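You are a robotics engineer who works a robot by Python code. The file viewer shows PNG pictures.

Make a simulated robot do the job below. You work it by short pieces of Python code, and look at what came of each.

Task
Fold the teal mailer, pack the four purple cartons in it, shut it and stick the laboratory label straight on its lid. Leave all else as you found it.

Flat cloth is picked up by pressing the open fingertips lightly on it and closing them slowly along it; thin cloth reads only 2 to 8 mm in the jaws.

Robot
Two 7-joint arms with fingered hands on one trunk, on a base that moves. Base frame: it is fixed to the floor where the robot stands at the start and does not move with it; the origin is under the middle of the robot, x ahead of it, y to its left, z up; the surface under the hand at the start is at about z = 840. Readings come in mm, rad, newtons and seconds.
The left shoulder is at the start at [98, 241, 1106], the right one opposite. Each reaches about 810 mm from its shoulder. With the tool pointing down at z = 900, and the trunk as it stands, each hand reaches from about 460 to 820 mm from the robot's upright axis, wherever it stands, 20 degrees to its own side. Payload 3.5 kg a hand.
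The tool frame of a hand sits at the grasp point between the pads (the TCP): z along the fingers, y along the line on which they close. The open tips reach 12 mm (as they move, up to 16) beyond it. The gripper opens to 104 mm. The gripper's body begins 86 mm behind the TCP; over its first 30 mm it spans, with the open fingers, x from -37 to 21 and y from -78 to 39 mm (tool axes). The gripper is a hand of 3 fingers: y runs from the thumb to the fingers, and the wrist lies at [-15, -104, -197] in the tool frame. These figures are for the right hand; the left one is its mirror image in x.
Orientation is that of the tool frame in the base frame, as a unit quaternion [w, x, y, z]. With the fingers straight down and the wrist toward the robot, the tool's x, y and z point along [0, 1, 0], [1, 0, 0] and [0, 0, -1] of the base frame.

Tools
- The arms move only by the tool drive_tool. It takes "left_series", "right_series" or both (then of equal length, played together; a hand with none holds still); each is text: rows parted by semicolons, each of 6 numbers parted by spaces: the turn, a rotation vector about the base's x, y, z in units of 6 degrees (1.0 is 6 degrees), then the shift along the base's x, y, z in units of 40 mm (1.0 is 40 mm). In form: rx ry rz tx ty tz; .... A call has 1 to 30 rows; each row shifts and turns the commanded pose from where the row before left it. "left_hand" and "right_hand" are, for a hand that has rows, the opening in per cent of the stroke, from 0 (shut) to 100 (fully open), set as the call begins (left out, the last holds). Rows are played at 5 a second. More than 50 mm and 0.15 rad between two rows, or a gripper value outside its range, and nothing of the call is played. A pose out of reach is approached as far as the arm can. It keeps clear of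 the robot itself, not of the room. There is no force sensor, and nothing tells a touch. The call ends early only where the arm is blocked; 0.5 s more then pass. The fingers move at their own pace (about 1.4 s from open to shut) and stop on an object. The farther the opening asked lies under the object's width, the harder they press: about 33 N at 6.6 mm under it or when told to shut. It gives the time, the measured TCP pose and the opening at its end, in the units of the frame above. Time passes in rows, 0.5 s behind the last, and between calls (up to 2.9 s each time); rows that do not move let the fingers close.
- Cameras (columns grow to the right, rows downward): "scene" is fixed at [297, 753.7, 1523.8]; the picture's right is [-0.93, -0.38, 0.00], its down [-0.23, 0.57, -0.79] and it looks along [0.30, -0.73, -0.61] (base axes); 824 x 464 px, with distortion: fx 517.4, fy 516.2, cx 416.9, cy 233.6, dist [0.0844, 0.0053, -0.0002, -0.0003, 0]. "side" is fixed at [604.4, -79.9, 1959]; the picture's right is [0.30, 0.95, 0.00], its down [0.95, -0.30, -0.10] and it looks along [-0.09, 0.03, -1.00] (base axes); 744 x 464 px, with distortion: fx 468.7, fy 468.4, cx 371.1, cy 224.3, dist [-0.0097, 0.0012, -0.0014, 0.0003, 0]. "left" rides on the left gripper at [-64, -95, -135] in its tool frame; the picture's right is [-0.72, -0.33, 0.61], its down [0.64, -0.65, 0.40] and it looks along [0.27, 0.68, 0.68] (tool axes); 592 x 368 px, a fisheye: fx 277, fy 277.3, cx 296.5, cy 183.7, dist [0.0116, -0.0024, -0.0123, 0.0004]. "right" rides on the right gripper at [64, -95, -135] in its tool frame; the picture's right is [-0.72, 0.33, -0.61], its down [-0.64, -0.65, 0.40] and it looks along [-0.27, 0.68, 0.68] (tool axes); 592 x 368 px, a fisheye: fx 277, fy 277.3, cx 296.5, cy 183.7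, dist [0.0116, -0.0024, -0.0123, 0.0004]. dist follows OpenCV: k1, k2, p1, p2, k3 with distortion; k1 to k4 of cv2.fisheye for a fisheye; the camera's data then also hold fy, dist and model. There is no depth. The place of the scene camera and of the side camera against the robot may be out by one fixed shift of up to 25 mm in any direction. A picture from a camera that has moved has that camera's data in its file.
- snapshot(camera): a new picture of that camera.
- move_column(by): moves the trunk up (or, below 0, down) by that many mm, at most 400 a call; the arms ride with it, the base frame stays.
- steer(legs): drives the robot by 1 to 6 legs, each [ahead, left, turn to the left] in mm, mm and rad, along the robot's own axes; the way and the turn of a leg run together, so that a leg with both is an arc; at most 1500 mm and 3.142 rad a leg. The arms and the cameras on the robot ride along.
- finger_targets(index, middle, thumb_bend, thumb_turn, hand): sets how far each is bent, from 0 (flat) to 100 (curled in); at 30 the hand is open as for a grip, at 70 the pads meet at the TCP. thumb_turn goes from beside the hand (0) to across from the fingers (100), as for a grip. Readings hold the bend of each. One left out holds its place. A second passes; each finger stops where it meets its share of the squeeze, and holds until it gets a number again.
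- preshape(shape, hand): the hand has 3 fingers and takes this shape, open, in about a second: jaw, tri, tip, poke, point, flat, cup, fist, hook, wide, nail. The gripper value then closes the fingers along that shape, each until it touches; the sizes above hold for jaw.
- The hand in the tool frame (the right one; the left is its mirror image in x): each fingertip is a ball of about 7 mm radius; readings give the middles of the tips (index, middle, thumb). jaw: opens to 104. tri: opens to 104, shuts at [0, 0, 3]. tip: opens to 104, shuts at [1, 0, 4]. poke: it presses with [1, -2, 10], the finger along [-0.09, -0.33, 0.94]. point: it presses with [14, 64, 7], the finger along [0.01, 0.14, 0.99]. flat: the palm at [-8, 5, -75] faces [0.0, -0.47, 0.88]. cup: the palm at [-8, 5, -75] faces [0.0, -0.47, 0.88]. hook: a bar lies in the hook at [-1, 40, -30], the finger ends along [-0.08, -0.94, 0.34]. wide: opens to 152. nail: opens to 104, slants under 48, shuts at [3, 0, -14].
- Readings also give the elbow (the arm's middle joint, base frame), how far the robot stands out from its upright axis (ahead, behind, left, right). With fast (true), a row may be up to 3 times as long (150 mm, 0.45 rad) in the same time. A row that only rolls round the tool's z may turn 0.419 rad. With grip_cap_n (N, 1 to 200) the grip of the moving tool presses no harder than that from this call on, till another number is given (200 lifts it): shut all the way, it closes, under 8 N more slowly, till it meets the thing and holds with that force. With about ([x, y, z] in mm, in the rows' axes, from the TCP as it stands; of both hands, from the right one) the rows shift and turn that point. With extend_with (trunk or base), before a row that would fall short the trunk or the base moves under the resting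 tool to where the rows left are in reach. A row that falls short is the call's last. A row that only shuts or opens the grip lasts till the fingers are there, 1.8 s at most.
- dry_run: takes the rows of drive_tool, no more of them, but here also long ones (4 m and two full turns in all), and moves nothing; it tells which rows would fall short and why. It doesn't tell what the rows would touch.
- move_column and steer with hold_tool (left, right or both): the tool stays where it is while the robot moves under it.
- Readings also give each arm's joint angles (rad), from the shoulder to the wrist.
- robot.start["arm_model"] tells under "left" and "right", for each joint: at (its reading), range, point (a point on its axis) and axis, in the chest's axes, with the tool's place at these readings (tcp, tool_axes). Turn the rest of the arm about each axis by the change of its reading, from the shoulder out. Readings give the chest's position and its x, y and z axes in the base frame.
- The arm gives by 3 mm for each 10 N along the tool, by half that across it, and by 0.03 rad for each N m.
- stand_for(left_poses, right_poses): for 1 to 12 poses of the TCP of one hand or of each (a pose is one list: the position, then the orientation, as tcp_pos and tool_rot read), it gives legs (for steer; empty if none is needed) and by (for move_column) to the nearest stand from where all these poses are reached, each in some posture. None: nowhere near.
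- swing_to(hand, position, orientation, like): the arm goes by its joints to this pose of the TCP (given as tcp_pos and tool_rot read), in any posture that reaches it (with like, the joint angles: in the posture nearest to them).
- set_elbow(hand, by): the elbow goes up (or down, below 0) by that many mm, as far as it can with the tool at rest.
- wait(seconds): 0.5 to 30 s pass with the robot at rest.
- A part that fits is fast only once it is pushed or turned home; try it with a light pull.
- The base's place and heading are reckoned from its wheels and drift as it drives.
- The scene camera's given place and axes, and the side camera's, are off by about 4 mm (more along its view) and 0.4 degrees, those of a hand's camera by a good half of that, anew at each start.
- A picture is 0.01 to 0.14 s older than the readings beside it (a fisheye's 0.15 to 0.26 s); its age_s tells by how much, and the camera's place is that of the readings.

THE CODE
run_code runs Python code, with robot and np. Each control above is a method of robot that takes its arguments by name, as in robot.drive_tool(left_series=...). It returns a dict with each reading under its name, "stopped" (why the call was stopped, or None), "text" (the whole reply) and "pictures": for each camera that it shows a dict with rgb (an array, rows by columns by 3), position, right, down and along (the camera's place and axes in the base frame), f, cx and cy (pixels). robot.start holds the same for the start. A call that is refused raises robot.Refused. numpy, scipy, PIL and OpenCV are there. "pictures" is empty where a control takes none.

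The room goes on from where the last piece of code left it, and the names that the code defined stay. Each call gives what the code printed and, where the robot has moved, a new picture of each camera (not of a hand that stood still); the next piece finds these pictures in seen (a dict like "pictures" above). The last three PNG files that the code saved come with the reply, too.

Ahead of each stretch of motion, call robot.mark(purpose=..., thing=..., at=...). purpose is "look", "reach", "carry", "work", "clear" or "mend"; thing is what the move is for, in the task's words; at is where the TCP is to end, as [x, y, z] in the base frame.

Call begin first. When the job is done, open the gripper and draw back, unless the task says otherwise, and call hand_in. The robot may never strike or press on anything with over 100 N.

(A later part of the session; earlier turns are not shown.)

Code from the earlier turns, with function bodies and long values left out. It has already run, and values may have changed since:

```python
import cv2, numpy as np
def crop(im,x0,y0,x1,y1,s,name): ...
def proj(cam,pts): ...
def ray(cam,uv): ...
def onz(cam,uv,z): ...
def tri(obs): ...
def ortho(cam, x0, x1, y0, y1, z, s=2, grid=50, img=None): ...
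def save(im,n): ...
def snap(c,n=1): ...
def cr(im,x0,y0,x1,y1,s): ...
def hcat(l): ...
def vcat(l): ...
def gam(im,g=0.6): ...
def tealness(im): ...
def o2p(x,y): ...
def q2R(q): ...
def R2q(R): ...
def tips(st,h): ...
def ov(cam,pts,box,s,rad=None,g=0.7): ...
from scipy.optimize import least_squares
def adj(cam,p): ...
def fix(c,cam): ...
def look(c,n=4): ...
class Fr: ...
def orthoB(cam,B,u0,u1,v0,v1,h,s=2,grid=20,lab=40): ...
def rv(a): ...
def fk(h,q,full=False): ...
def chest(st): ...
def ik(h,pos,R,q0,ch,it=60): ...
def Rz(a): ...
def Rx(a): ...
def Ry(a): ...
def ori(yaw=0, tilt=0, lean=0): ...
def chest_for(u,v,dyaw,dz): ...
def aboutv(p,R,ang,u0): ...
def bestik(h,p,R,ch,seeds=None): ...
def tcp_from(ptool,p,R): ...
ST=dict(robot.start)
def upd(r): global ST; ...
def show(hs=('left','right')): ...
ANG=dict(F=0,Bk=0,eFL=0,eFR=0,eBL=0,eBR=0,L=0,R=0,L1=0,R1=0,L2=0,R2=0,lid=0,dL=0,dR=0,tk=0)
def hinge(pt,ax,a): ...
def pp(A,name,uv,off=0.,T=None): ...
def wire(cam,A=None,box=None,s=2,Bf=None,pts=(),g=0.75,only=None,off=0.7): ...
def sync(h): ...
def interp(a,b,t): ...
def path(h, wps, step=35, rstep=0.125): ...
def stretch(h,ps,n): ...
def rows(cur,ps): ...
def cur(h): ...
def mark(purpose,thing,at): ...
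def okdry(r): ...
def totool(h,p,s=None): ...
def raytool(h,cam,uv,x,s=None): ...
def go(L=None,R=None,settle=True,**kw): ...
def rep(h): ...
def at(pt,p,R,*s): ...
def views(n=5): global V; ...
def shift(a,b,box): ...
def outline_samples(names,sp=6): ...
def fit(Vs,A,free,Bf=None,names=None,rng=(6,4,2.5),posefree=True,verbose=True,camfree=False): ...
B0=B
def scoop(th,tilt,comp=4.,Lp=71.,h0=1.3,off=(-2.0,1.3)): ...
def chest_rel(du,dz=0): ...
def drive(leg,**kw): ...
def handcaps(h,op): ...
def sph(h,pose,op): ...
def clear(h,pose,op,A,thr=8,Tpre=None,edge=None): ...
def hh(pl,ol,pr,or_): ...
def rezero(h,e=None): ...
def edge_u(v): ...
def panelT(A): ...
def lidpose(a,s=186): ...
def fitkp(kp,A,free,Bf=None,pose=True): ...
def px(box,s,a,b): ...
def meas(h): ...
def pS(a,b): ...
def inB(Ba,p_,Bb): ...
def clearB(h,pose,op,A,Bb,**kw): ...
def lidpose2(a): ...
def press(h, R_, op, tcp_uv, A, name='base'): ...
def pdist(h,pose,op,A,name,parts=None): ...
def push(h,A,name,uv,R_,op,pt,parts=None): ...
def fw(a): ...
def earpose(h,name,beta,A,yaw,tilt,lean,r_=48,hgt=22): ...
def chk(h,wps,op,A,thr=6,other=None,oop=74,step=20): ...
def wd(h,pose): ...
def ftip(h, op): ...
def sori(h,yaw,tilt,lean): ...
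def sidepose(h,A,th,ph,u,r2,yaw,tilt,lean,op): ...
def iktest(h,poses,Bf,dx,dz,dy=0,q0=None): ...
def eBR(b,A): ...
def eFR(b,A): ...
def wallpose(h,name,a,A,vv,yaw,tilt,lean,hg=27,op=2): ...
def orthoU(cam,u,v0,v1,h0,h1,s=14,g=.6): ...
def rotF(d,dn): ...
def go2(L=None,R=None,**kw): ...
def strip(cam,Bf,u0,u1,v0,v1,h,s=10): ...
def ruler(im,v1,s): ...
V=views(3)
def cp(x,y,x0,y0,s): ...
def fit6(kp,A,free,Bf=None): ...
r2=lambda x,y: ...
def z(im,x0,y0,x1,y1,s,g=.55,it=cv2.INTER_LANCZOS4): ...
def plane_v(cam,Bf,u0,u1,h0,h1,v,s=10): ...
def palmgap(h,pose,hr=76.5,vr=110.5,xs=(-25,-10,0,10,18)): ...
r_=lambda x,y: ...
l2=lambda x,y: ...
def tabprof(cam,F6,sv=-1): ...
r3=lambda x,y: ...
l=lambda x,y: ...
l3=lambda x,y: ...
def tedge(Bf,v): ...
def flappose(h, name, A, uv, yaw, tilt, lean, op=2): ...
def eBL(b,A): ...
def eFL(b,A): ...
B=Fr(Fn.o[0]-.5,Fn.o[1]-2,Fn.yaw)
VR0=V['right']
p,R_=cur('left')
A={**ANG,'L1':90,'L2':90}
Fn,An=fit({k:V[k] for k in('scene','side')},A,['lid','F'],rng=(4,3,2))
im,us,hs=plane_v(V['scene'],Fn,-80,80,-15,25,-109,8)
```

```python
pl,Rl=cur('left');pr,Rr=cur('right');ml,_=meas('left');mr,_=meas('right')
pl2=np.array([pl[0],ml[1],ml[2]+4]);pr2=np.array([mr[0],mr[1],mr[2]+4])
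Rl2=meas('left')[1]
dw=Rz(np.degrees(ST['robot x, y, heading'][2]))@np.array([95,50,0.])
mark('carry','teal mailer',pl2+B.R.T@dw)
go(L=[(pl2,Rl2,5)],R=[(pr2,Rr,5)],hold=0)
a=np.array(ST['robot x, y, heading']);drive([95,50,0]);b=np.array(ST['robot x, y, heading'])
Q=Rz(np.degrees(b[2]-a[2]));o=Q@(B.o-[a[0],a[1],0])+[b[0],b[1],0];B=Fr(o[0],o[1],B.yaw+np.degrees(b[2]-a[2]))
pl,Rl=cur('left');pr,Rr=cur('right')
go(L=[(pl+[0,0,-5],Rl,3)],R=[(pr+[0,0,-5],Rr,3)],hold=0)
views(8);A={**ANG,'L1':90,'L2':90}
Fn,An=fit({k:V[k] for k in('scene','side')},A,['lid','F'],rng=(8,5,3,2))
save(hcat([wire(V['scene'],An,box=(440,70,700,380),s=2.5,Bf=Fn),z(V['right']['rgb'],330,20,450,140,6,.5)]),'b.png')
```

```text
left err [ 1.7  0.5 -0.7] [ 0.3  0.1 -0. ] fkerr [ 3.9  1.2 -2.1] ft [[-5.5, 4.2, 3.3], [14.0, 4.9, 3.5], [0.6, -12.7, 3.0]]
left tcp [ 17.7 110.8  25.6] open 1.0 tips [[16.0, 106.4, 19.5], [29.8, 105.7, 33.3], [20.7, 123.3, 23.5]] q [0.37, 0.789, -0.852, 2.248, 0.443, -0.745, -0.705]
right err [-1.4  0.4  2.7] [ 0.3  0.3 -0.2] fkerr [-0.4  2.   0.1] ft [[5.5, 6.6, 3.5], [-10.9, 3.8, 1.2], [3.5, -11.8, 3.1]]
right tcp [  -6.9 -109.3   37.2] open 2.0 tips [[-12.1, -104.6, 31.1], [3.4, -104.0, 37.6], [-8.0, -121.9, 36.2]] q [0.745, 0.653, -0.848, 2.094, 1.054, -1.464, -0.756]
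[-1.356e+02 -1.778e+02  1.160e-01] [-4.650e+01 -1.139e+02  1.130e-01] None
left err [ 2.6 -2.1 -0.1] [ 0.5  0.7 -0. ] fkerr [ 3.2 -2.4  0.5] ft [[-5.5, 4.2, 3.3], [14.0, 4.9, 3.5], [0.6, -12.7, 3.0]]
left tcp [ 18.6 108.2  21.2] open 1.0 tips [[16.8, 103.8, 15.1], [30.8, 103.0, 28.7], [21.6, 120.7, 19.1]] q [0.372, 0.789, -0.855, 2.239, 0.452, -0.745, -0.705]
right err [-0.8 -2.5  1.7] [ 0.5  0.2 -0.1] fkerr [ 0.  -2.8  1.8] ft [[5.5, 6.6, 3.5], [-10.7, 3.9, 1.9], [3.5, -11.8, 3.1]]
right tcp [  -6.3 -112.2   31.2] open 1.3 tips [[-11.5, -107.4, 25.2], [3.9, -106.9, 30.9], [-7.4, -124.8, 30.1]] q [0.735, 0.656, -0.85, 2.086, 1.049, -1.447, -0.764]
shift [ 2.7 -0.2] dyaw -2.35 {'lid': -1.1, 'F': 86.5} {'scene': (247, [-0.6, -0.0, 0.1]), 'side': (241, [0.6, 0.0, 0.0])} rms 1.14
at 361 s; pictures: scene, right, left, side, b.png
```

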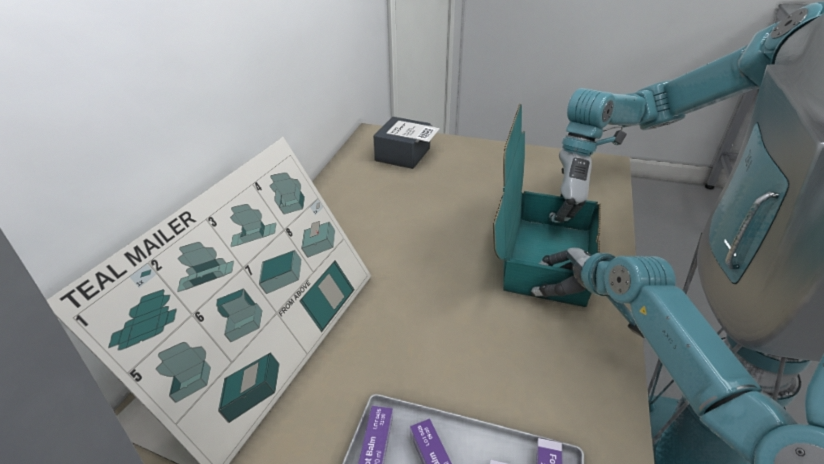

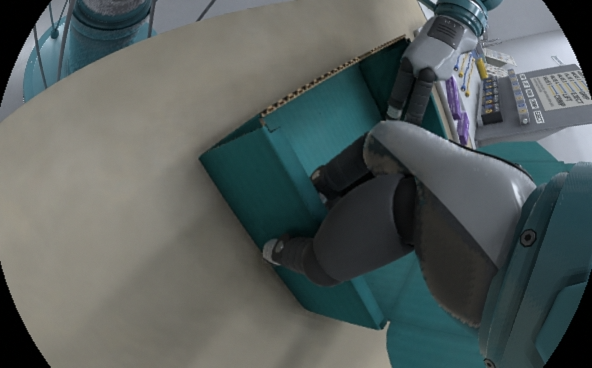

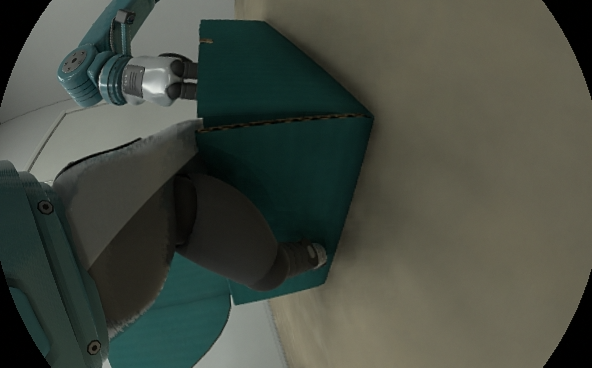

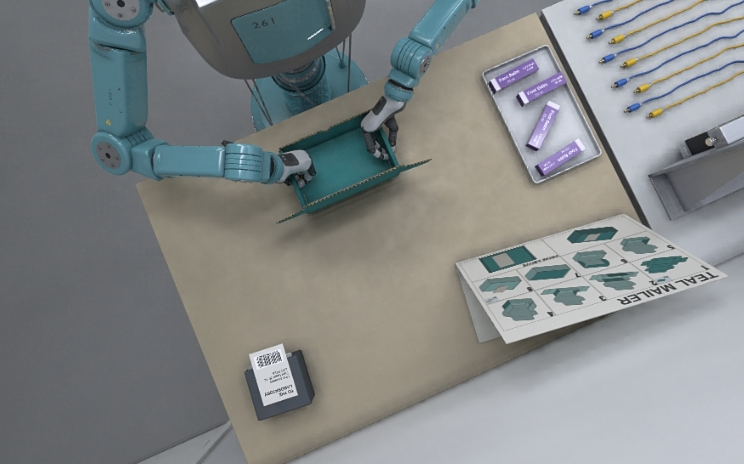

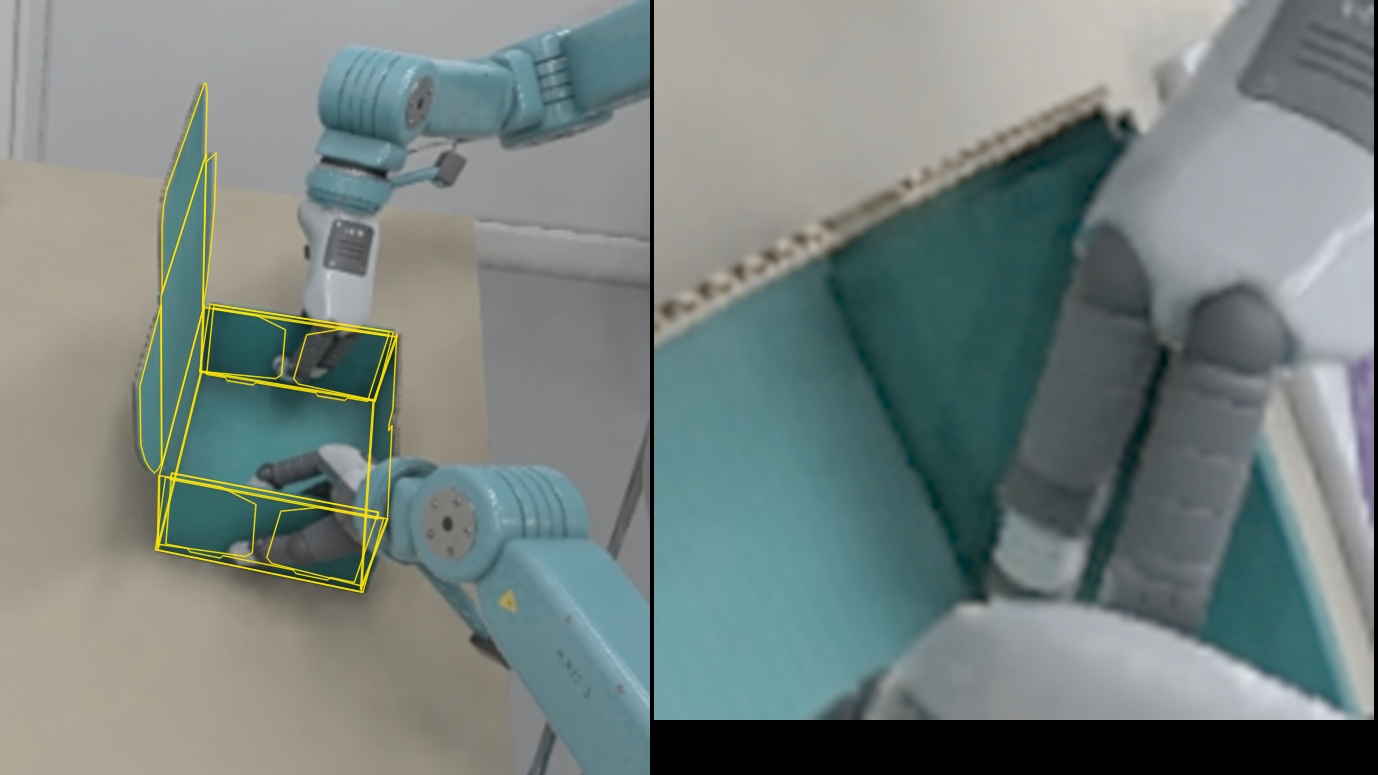

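```python
save(hcat([z(V['right']['rgb'],180,20,420,340,2.8,.6),z(V['left']['rgb'],170,0,400,320,2.8,.6)]),'a.png')
Ff=Fn
Fh,Ah=fit({k:V[k] for k in('left','right')},An,['F'],Bf=Fn,rng=(6,4,2.5))
save(hcat([wire(V['right'],Ah,box=(180,20,480,368),s=2.6,Bf=Fh),wire(V['left'],Ah,box=(100,0,400,368),s=2.6,Bf=Fh)]),'b.png')
```

```text
shift [ 2.2 -1.3] dyaw -2.22 {'F': 89.0} {'left': (193, [-3.1, 0.6, 0.6]), 'right': (138, [3.1, -0.6, 0.7])} rms 1.0
at 361 s; pictures: a.png, b.png
```

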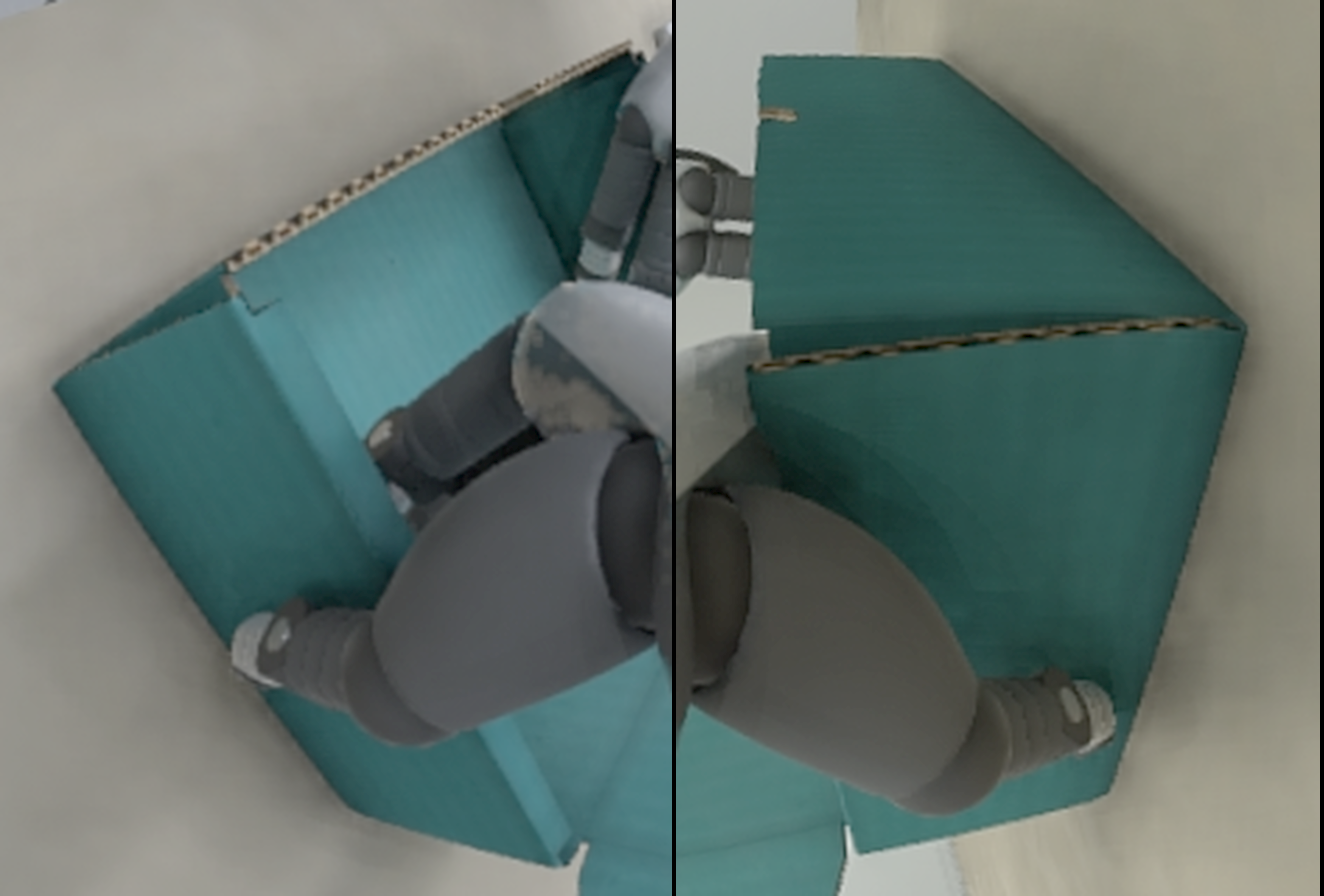

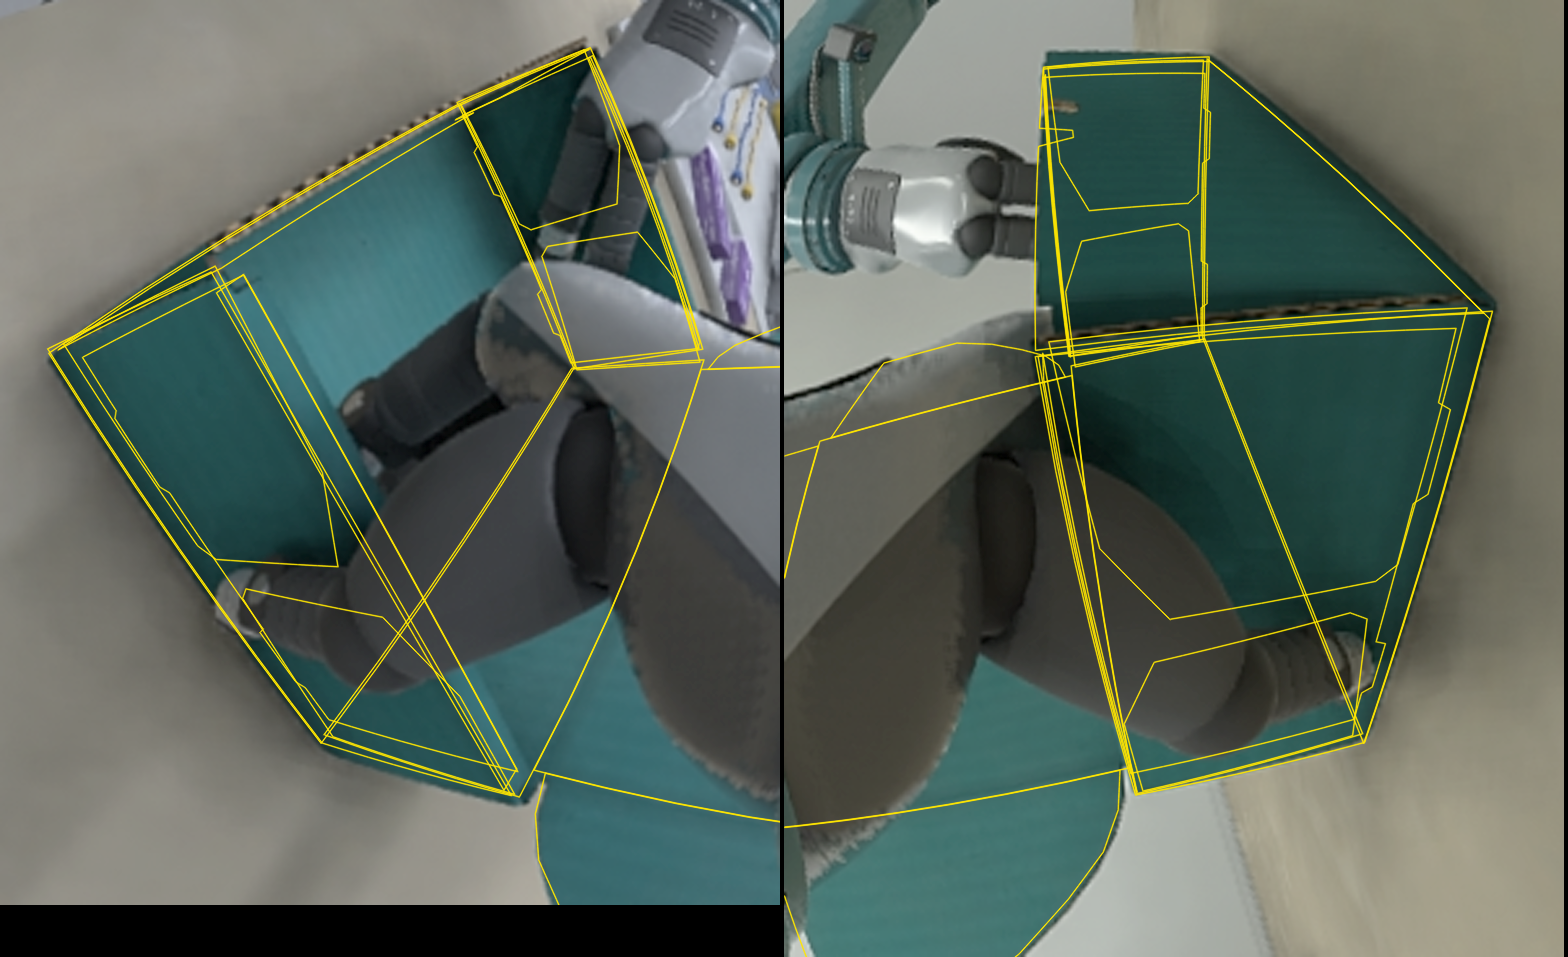

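```python
B=Fr(*B.w([2.2,-2,0])[:2],B.yaw-2.25);ANG.update(L=90,L1=90,L2=90,R1=88,R2=92,lid=-1.5,F=86.5);show()
W=[(np.array([4,-113.5,36.]),ori(90,-5,-30)),(np.array([12,-113.5,32.]),ori(90,2.5,-43),8),(np.array([16,-113,26.]),ori(90,3,-48),5),(np.array([17,-113,13.]),ori(90,3,-48),3.5)]
chk('right',W[:2],18,ANG,1);print([wd('right',w) for w in W]);r=go(R=W,dry=True);assert 'every row is in reach' in r['text']
mark('work','teal mailer: press the right inner wall home',W[-1][0]+[0,0,9])
go(R=W,rh=17,hold=3);print(ST['right_bend'])
V['scene']=look('scene',24);V['right']=look('right',6)
im,us,hs=plane_v(V['scene'],Ff,-80,80,-15,25,-109,8)
save(vcat([gam(np.clip(im*1.5,0,255).astype(np.uint8),.7),z(V['scene']['rgb'],515,185,610,240,13,.55)]),'a.png')
save(z(V['right']['rgb'],300,90,440,330,3.6,.5),'b.png')
```

```text
left tcp [ 12.1 110.7  21.2] open 1.0 tips [[10.5, 106.3, 15.1], [24.5, 106.1, 28.7], [14.6, 123.4, 19.1]] q [0.372, 0.789, -0.855, 2.239, 0.452, -0.745, -0.705]
right tcp [  -4.2 -110.4   31.2] open 1.3 tips [[-9.6, -105.9, 25.2], [5.9, -104.7, 30.9], [-4.8, -123.1, 30.1]] q [0.735, 0.656, -0.85, 2.086, 1.049, -1.447, -0.764]
chk 6 {'R': (('t', -1.0, 'out'), [-1.0, -110.0, 32.0])}
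[293, 295, 300, 310]
dry 12 rows: every row is in reach
right fingertips at the last pose, as now bent (base frame): [[385.0, -190.0, 848.0], [395.0, -192.0, 862.0], [389.0, -209.0, 850.0]]
right err [-2.5  1.8 10.3] [ 0.9  2.4 -0.1] fkerr [-2.8 -0.  10.3] ft [[6.5, 16.3, 3.8], [-10.6, 16.2, 4.2], [1.0, -16.8, 3.0]]
right tcp [  14.5 -111.2   23.3] open 19.5 tips [[12.1, -94.6, 16.8], [24.4, -94.9, 28.8], [16.6, -127.8, 19.6]] q [0.274, 0.878, -0.744, 2.246, 0.567, -0.642, -0.815]
[63.0, 63.0, 63.0, 100.0]
at 364 s; pictures: scene, right, side, a.png, b.png
```

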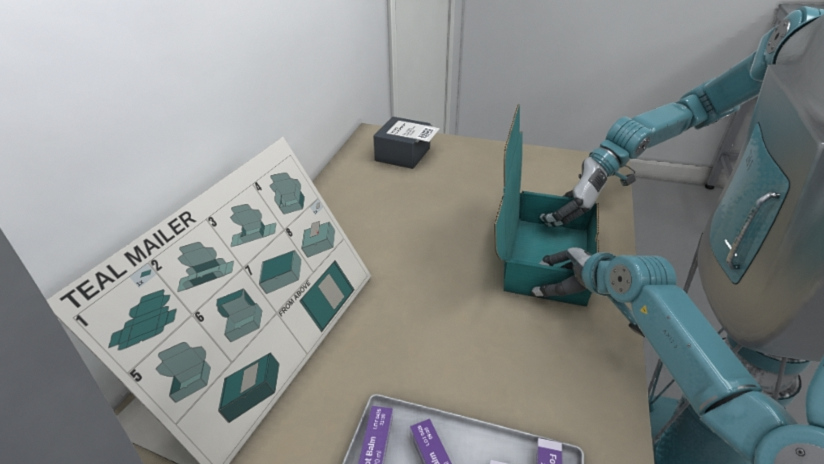

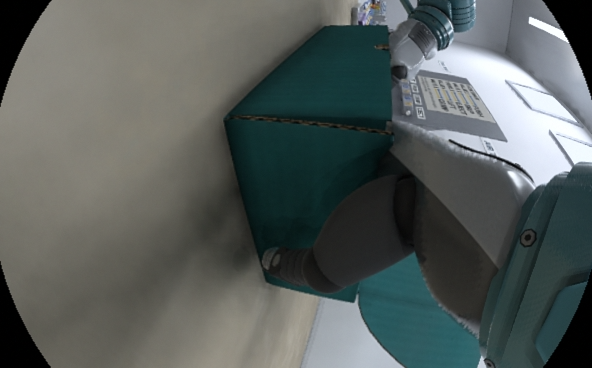

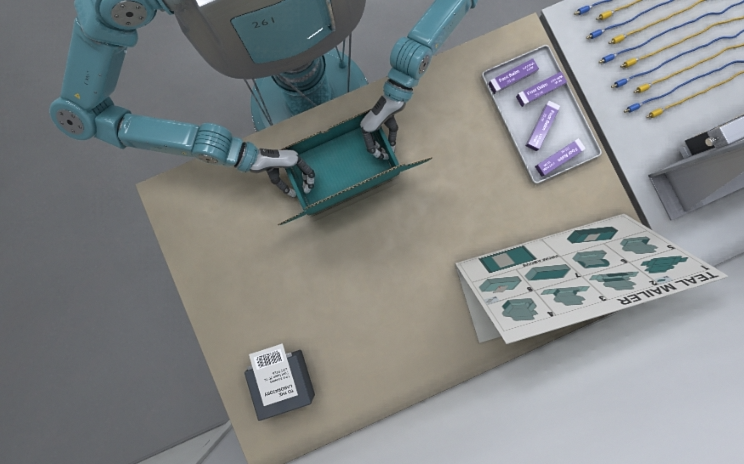

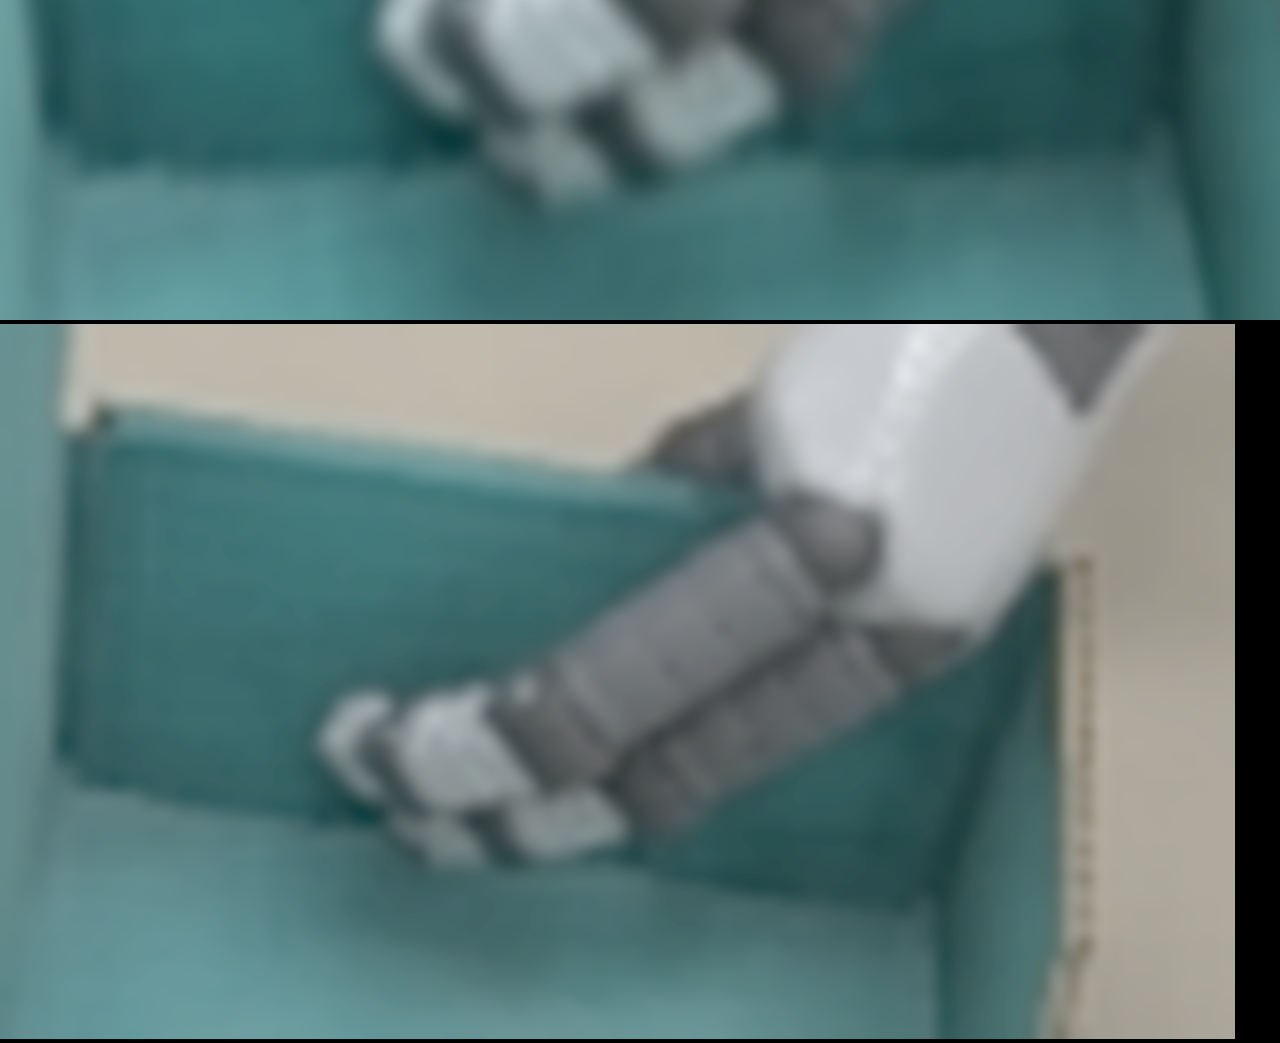

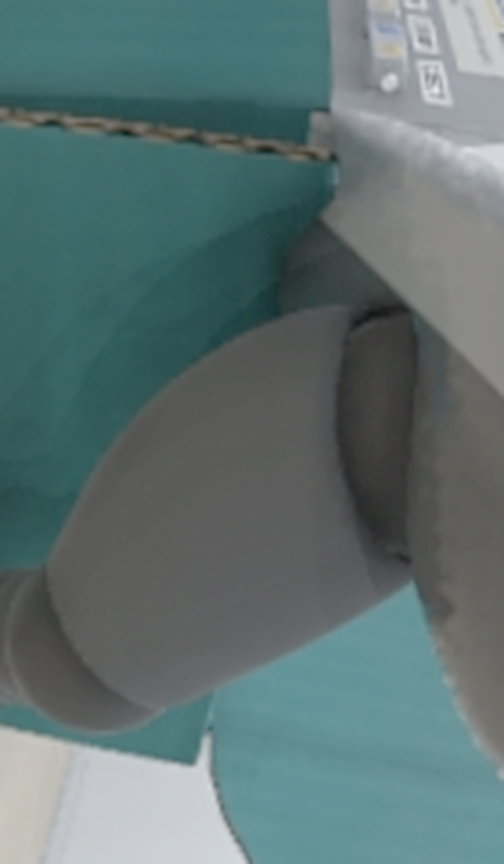

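```python
p,R_=cur('right')
go(R=[(p,R_)]*3,rh=0,hold=2)
OFF=np.array([-.5,-1.8,0])
def T0(p,R,*s): return (B.l(B0.w(p)+OFF),B.R.T@B0.R@R)+s
CART=[dict(c=np.array([-191.3,540.3]),a=3.9),dict(c=np.array([-134.7,588.1]),a=3.7),dict(c=np.array([-52.1,550.3]),a=39.),dict(c=np.array([33.9,554.3]),a=8.4)]
def cpose(i,h,dl=0,dw=0):
    k=CART[i];q=k['c']+(Rz(k['a'])@[dw,dl,0])[:2];return T0(np.array([*q,h]),ori(k['a'],0,0))
ml,Rl=meas('left');mr,Rr=meas('right')
wL=[(ml+[0,1.5,14],cur('left')[1],14),(np.array([8,113,98.]),ori(-88,2,40)),(np.array([-5,260,125.]),ori(-45,0,18)),cpose(0,80)]
wR=[(mr+[0,-1.5,8],cur('right')[1],18),(np.array([8,-113,98.]),ori(88,2,-40)),(np.array([-10,-215,135.]),ori(70,15,-25))]
chk('left',wL,40,ANG,3);chk('right',wR,40,ANG,3);print([wd('left',w) for w in wL],[wd('right',w) for w in wR],[wd('left',cpose(i,22)) for i in range(4)])
go(L=wL,R=wR,dry=True,pad='hold')
for i in range(4): print(iktest('left',[cpose(i,80),cpose(i,22)],B,0,0))
for pz in[(np.array([5,-28,21.]),ori(-90,0,0)),(np.array([5,28,21.]),ori(-90,0,0)),(np.array([26,0,46.]),ori(0,0,0)),(np.array([-26,0,46.]),ori(0,0,0))]:
    print(iktest('left',[pz],B,0,0),wd('left',pz),clear('left',pz,40,ANG,10))
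```

```text
right err [-0.9  0.6 10.7] [ 0.7  2.  -0.3] fkerr [-1.7 -0.4 10.7] ft [[6.4, 7.0, 3.0], [-8.3, 7.9, 3.7], [0.3, -10.9, 2.4]]
right tcp [  16.1 -112.4   23.7] open 3.6 tips [[13.6, -105.1, 17.4], [24.3, -104.4, 27.5], [18.0, -123.1, 21.3]] q [0.272, 0.874, -0.74, 2.246, 0.56, -0.646, -0.813]
chk 25 {'L1': (('palm', 2.2, 'out'), [10.0, 112.0, 28.0]), 'L2': (('palm', 2.8, 'out'), [10.0, 112.0, 28.0])}
chk 12 {'eFR': (('palm', -3.9, 'out'), [17.0, -113.0, 22.0]), 'R': (('palm', -6.2, 'in'), [17.0, -113.0, 22.0]), 'R1': (('palm', -7.1, 'out'), [17.0, -113.0, 22.0]), 'R2': (('palm', -5.3, 'out'), [17.0, -113.0, 22.0])}
[297, 266, 247, 317] [298, 257, 262] [338, 406, 426, 511]
dry 19 rows: every row is in reach
left fingertips at the last pose, as now bent (base frame): [[284.0, 372.0, 918.0], [281.0, 391.0, 917.0], [266.0, 374.0, 918.0]]
right fingertips at the last pose, as now bent (base frame): [[367.0, -293.0, 973.0], [380.0, -295.0, 979.0], [369.0, -312.0, 973.0]]
['0/0.3(j4)', '0/0.4(j4)']
['0/0.6(j4)', '0/0.7(j4)']
['0/0.5(j6)', '0/0.7(j6)']
['0/0.8(j6)', '0/1.0(j6)']
['0/0.7(j2)'] 433 {'base': ('t', 7.6, 'in'), 'table': ('t', 9.9)}
['0/0.8(j4)'] 414 {'base': ('t', 7.6, 'in'), 'table': ('t', 9.9)}
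['0/0.3(j6)'] 378 {'Bk': ('m', -3.1, 'in'), 'lid': ('m', -9.3, 'in')}
['0/0.2(j2)'] 343 {'F': ('t', 8.6, 'in')}
at 366 s; pictures: scene, right, side
```

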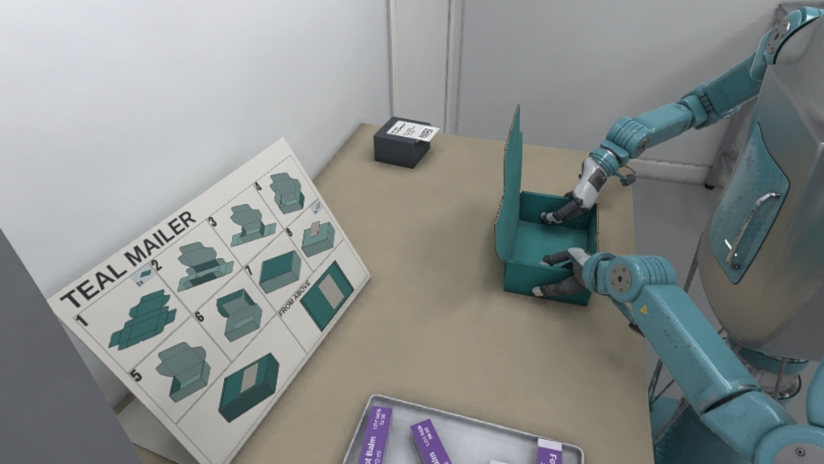

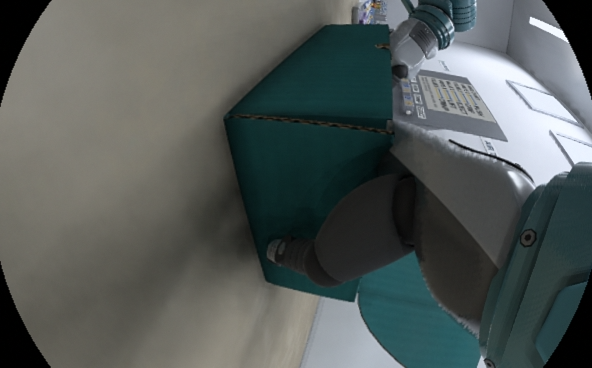

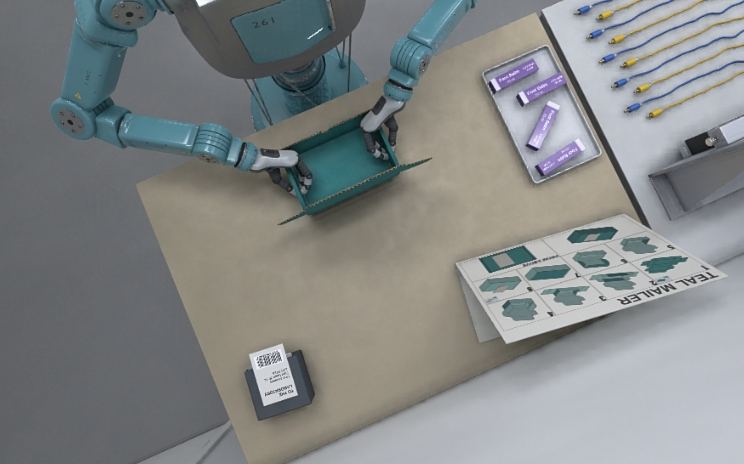

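```python
wL=[(ml+[0,1.5,14],cur('left')[1],10),(np.array([14,113,98.]),ori(-88,2,32)),(np.array([25,250,118.]),ori(-55,0,8)),cpose(0,78)]
wR=[(mr+[0,-1,8],cur('right')[1],10),(np.array([14,-113,98.]),ori(88,2,-32)),(np.array([5,-215,125.]),ori(82,22,-18))]
chk('left',wL,40,ANG,2);chk('right',wR,40,ANG,-8);print([wd('left',w) for w in wL],[wd('right',w) for w in wR])
mark('reach','purple carton',wL[-1][0])
go(L=wL,R=wR,lh=40,rh=36,pad='hold',hold=2)
views(10)
def cwire(cam,box,s,ht=28.7,hb=4,L_=118,W_=30.5,off=None,pts=(),idx=range(4)):
    im=gam(cr(cam['rgb'],*box,s),.9).copy();off=OFF if off is None else off
    for i in idx:
        k=CART[i];q=[k['c']+(Rz(k['a'])@[a*W_/2,b*L_/2,0])[:2] for a,b in((1,1),(1,-1),(-1,-1),(-1,1))]
        top=[np.array([*x,ht]) for x in q];bot=[np.array([*x,hb]) for x in q]
        for a,b in [(top[j],top[j-1]) for j in range(4)]+[(top[j],bot[j]) for j in range(4)]+[(bot[j],bot[j-1]) for j in range(4)]:
            uv=(proj(cam,B0.w(np.linspace(a,b,8))+off)-box[:2]+.5)*s-.5
            if np.abs(uv).max()<5000: cv2.polylines(im,[(uv*16).astype(np.int32)],False,(255,230,0),1,cv2.LINE_AA,4)
    for p_ in pts:
        uv=(proj(cam,p_)-box[:2]+.5)*s;cv2.circle(im,tuple(uv.astype(int)),int(7*cam['f']/np.linalg.norm(p_-cam['position'])*s),(255,0,0),1,cv2.LINE_AA)
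    return im
save(cwire(V['left'],(180,80,540,368),4,pts=tips(ST,'left')),'a.png')
Fn,An=fit({k:V[k] for k in('scene','side')},ANG,['lid','F','Bk'],rng=(5,3,2))
save(hcat([z(V['scene']['rgb'],490,180,620,315,6,.55),z(V['side']['rgb'],270,100,440,230,6,.6)]),'b.png')
```

```text
chk 25 {}
chk 12 {}
[297, 287, 317, 317] [298, 278, 342]
left err [ 3.  -2.4 -0.5] [-0.6  0.2 -0.3] fkerr [ 3.8 -2.5  1. ] ft [[-5.8, 27.9, 3.5], [10.8, 28.0, 4.6], [1.5, -29.1, 3.2]]
left tcp [-35.7 465.7  77.5] open 39.8 tips [[-7.4, 462.1, 74.0], [-8.6, 478.6, 72.7], [-64.8, 464.8, 74.4]] q [0.363, 1.901, -0.841, 2.185, 0.761, -0.44, 1.133]
right err [ 0.6 -4.4  3.3] [ 0.5  0.2 -0. ] fkerr [ 1.9 -3.8  3.2] ft [[5.6, 26.9, 3.9], [-10.5, 25.8, 4.1], [-0.1, -27.5, 3.7]]
right tcp [   5.6 -219.4  128.3] open 39.3 tips [[2.0, -192.2, 133.0], [17.3, -195.4, 137.3], [6.5, -243.7, 115.1]] q [0.257, 1.269, -0.298, 2.08, 2.061, -0.817, -1.358]
shift [ 5.8 -0.1] dyaw 0.22 {'lid': 4.1, 'F': 88.0, 'Bk': 81.5} {'scene': (336, [-1.7, -0.0, 0.2]), 'side': (338, [1.8, 0.0, 4.2])} rms 1.47
at 371 s; pictures: scene, right, left, side, a.png, b.png
```

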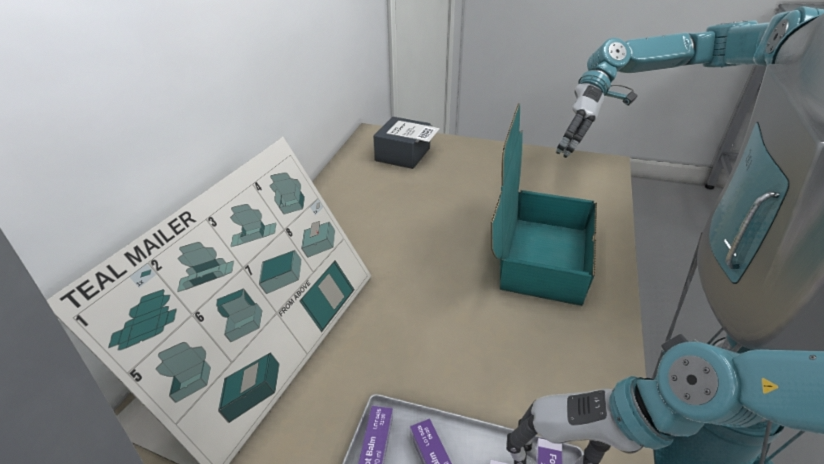

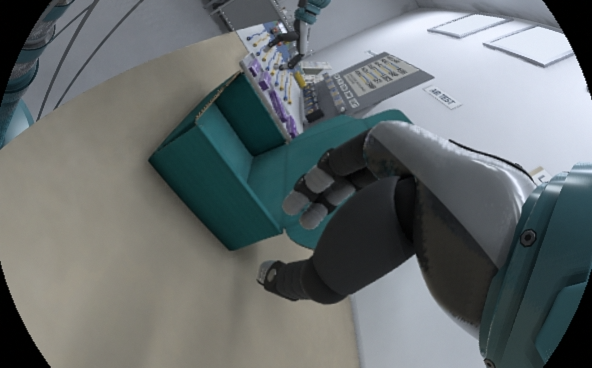

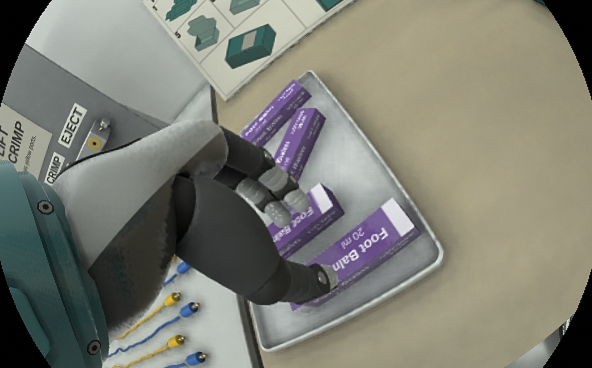

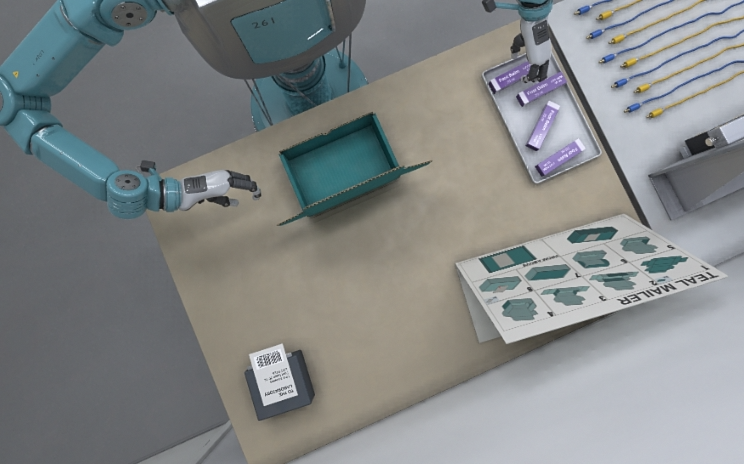

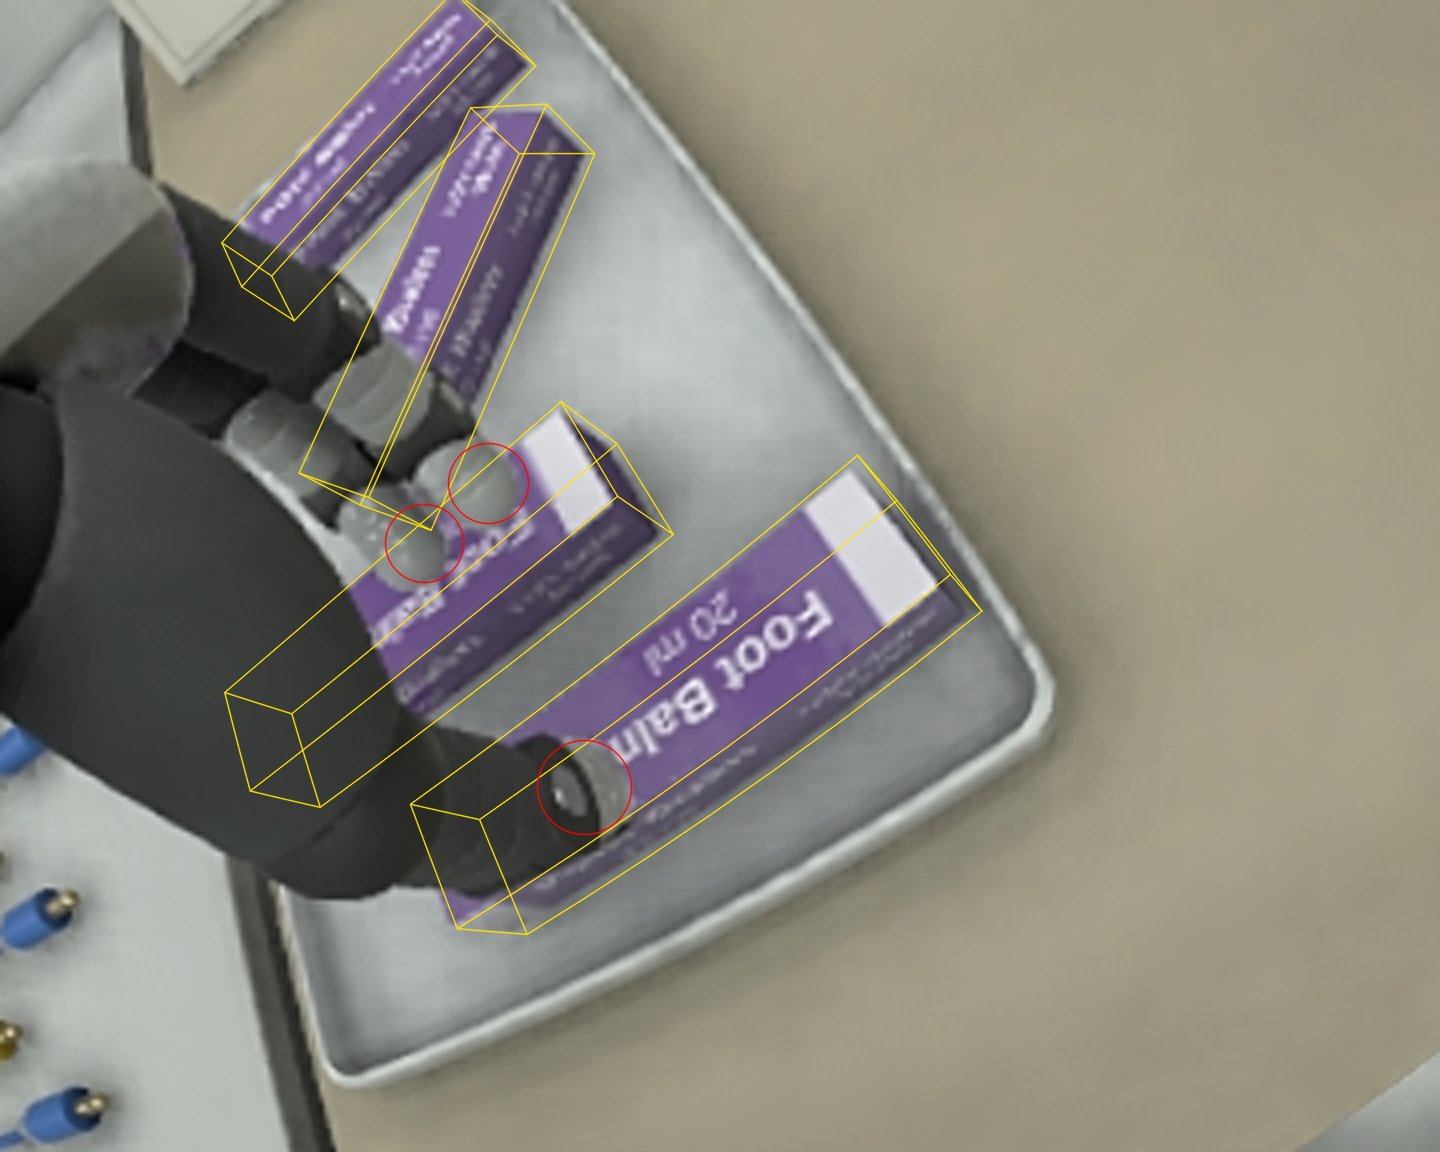

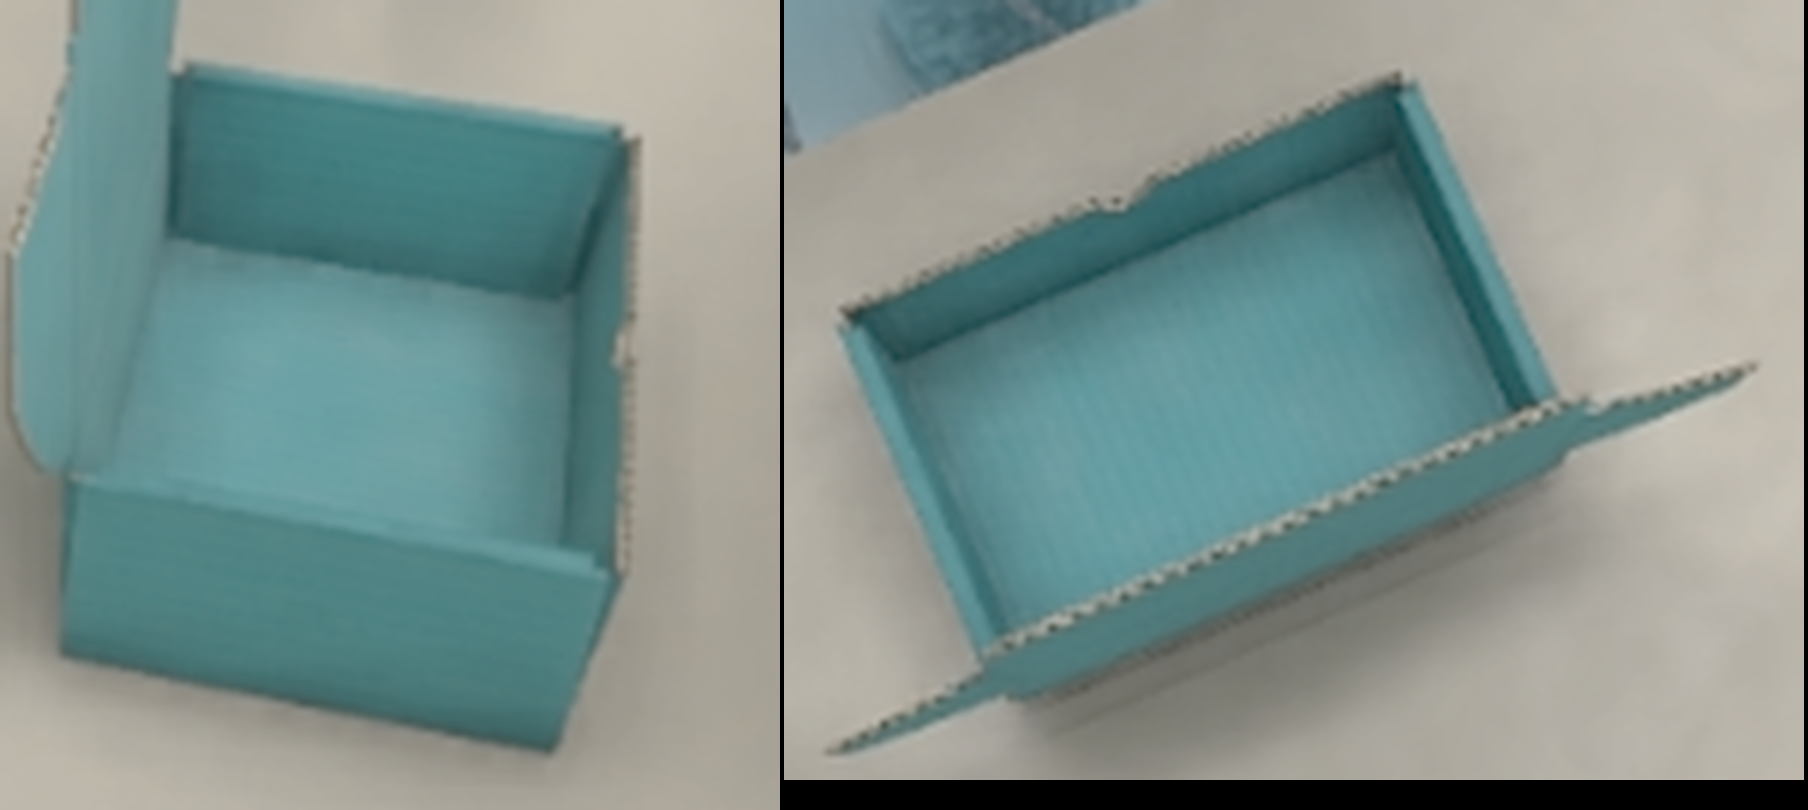

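```python
l=lambda x,y:cp(x,y,180,80,4)
kp=[(0,1,-1,1,l(850,470)),(0,-1,-1,1,l(937,585)),(0,-1,1,1,l(447,917)),(0,-1,-1,0,l(963,612)),(1,1,-1,1,l(558,412)),(1,-1,-1,1,l(612,503)),(1,-1,-1,0,l(660,535)),(1,1,-1,0,l(610,448)),(2,1,-1,1,l(478,112)),(2,-1,-1,1,l(543,110)),(2,-1,-1,0,l(590,155)),(3,-1,-1,0,l(530,65))]
def f(x):
    du,dv,W_,L_,ht,hb=x;r=[]
    for i,a,b,t,uv in kp:
        k=CART[i];q=k['c']+(Rz(k['a'])@[a*W_/2,b*L_/2,0])[:2]+[du,dv];r.append(proj(V['left'],B0.w([*q,ht if t else hb]))-uv)
    return np.concatenate(r+[[(ht-28.7)/2,(L_-117.5)/2]])
s_=least_squares(f,[0,0,30,118,28.7,4],loss='soft_l1');print(s_.x.round(1),s_.fun.round(1))
Fn,An=fit({k:V[k] for k in('scene','side')},{**ANG,'Bk':85.5,'F':85.5,'lid':-1},['lid'],Bf=Fn,rng=(3,2))
save(hcat([wire(V['scene'],An,box=(480,90,620,315),s=4,Bf=Fn),wire(V['side'],An,box=(270,100,440,230),s=6,Bf=Fn)]),'b.png')
```

```text
[ -0.2   0.3  28.6 117.5  26.9   4.5] [ 0.5 -0.7  0.1 -1.6  1.6  2.3  1.  -0.1 -0.  -0.  -0.5 -0.7  0.2 -0.1
 -0.3  0.3 -2.   0.8 -0.5  0.5 -1.4  0.4 -0.7  0.6 -0.9  0. ]
shift [ 7.5 -0.1] dyaw 0.28 {'lid': -0.6} {'scene': (326, [-0.6, -0.0, 0.1]), 'side': (294, [0.6, 0.0, 0.1])} rms 1.07
at 371 s; pictures: b.png
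```

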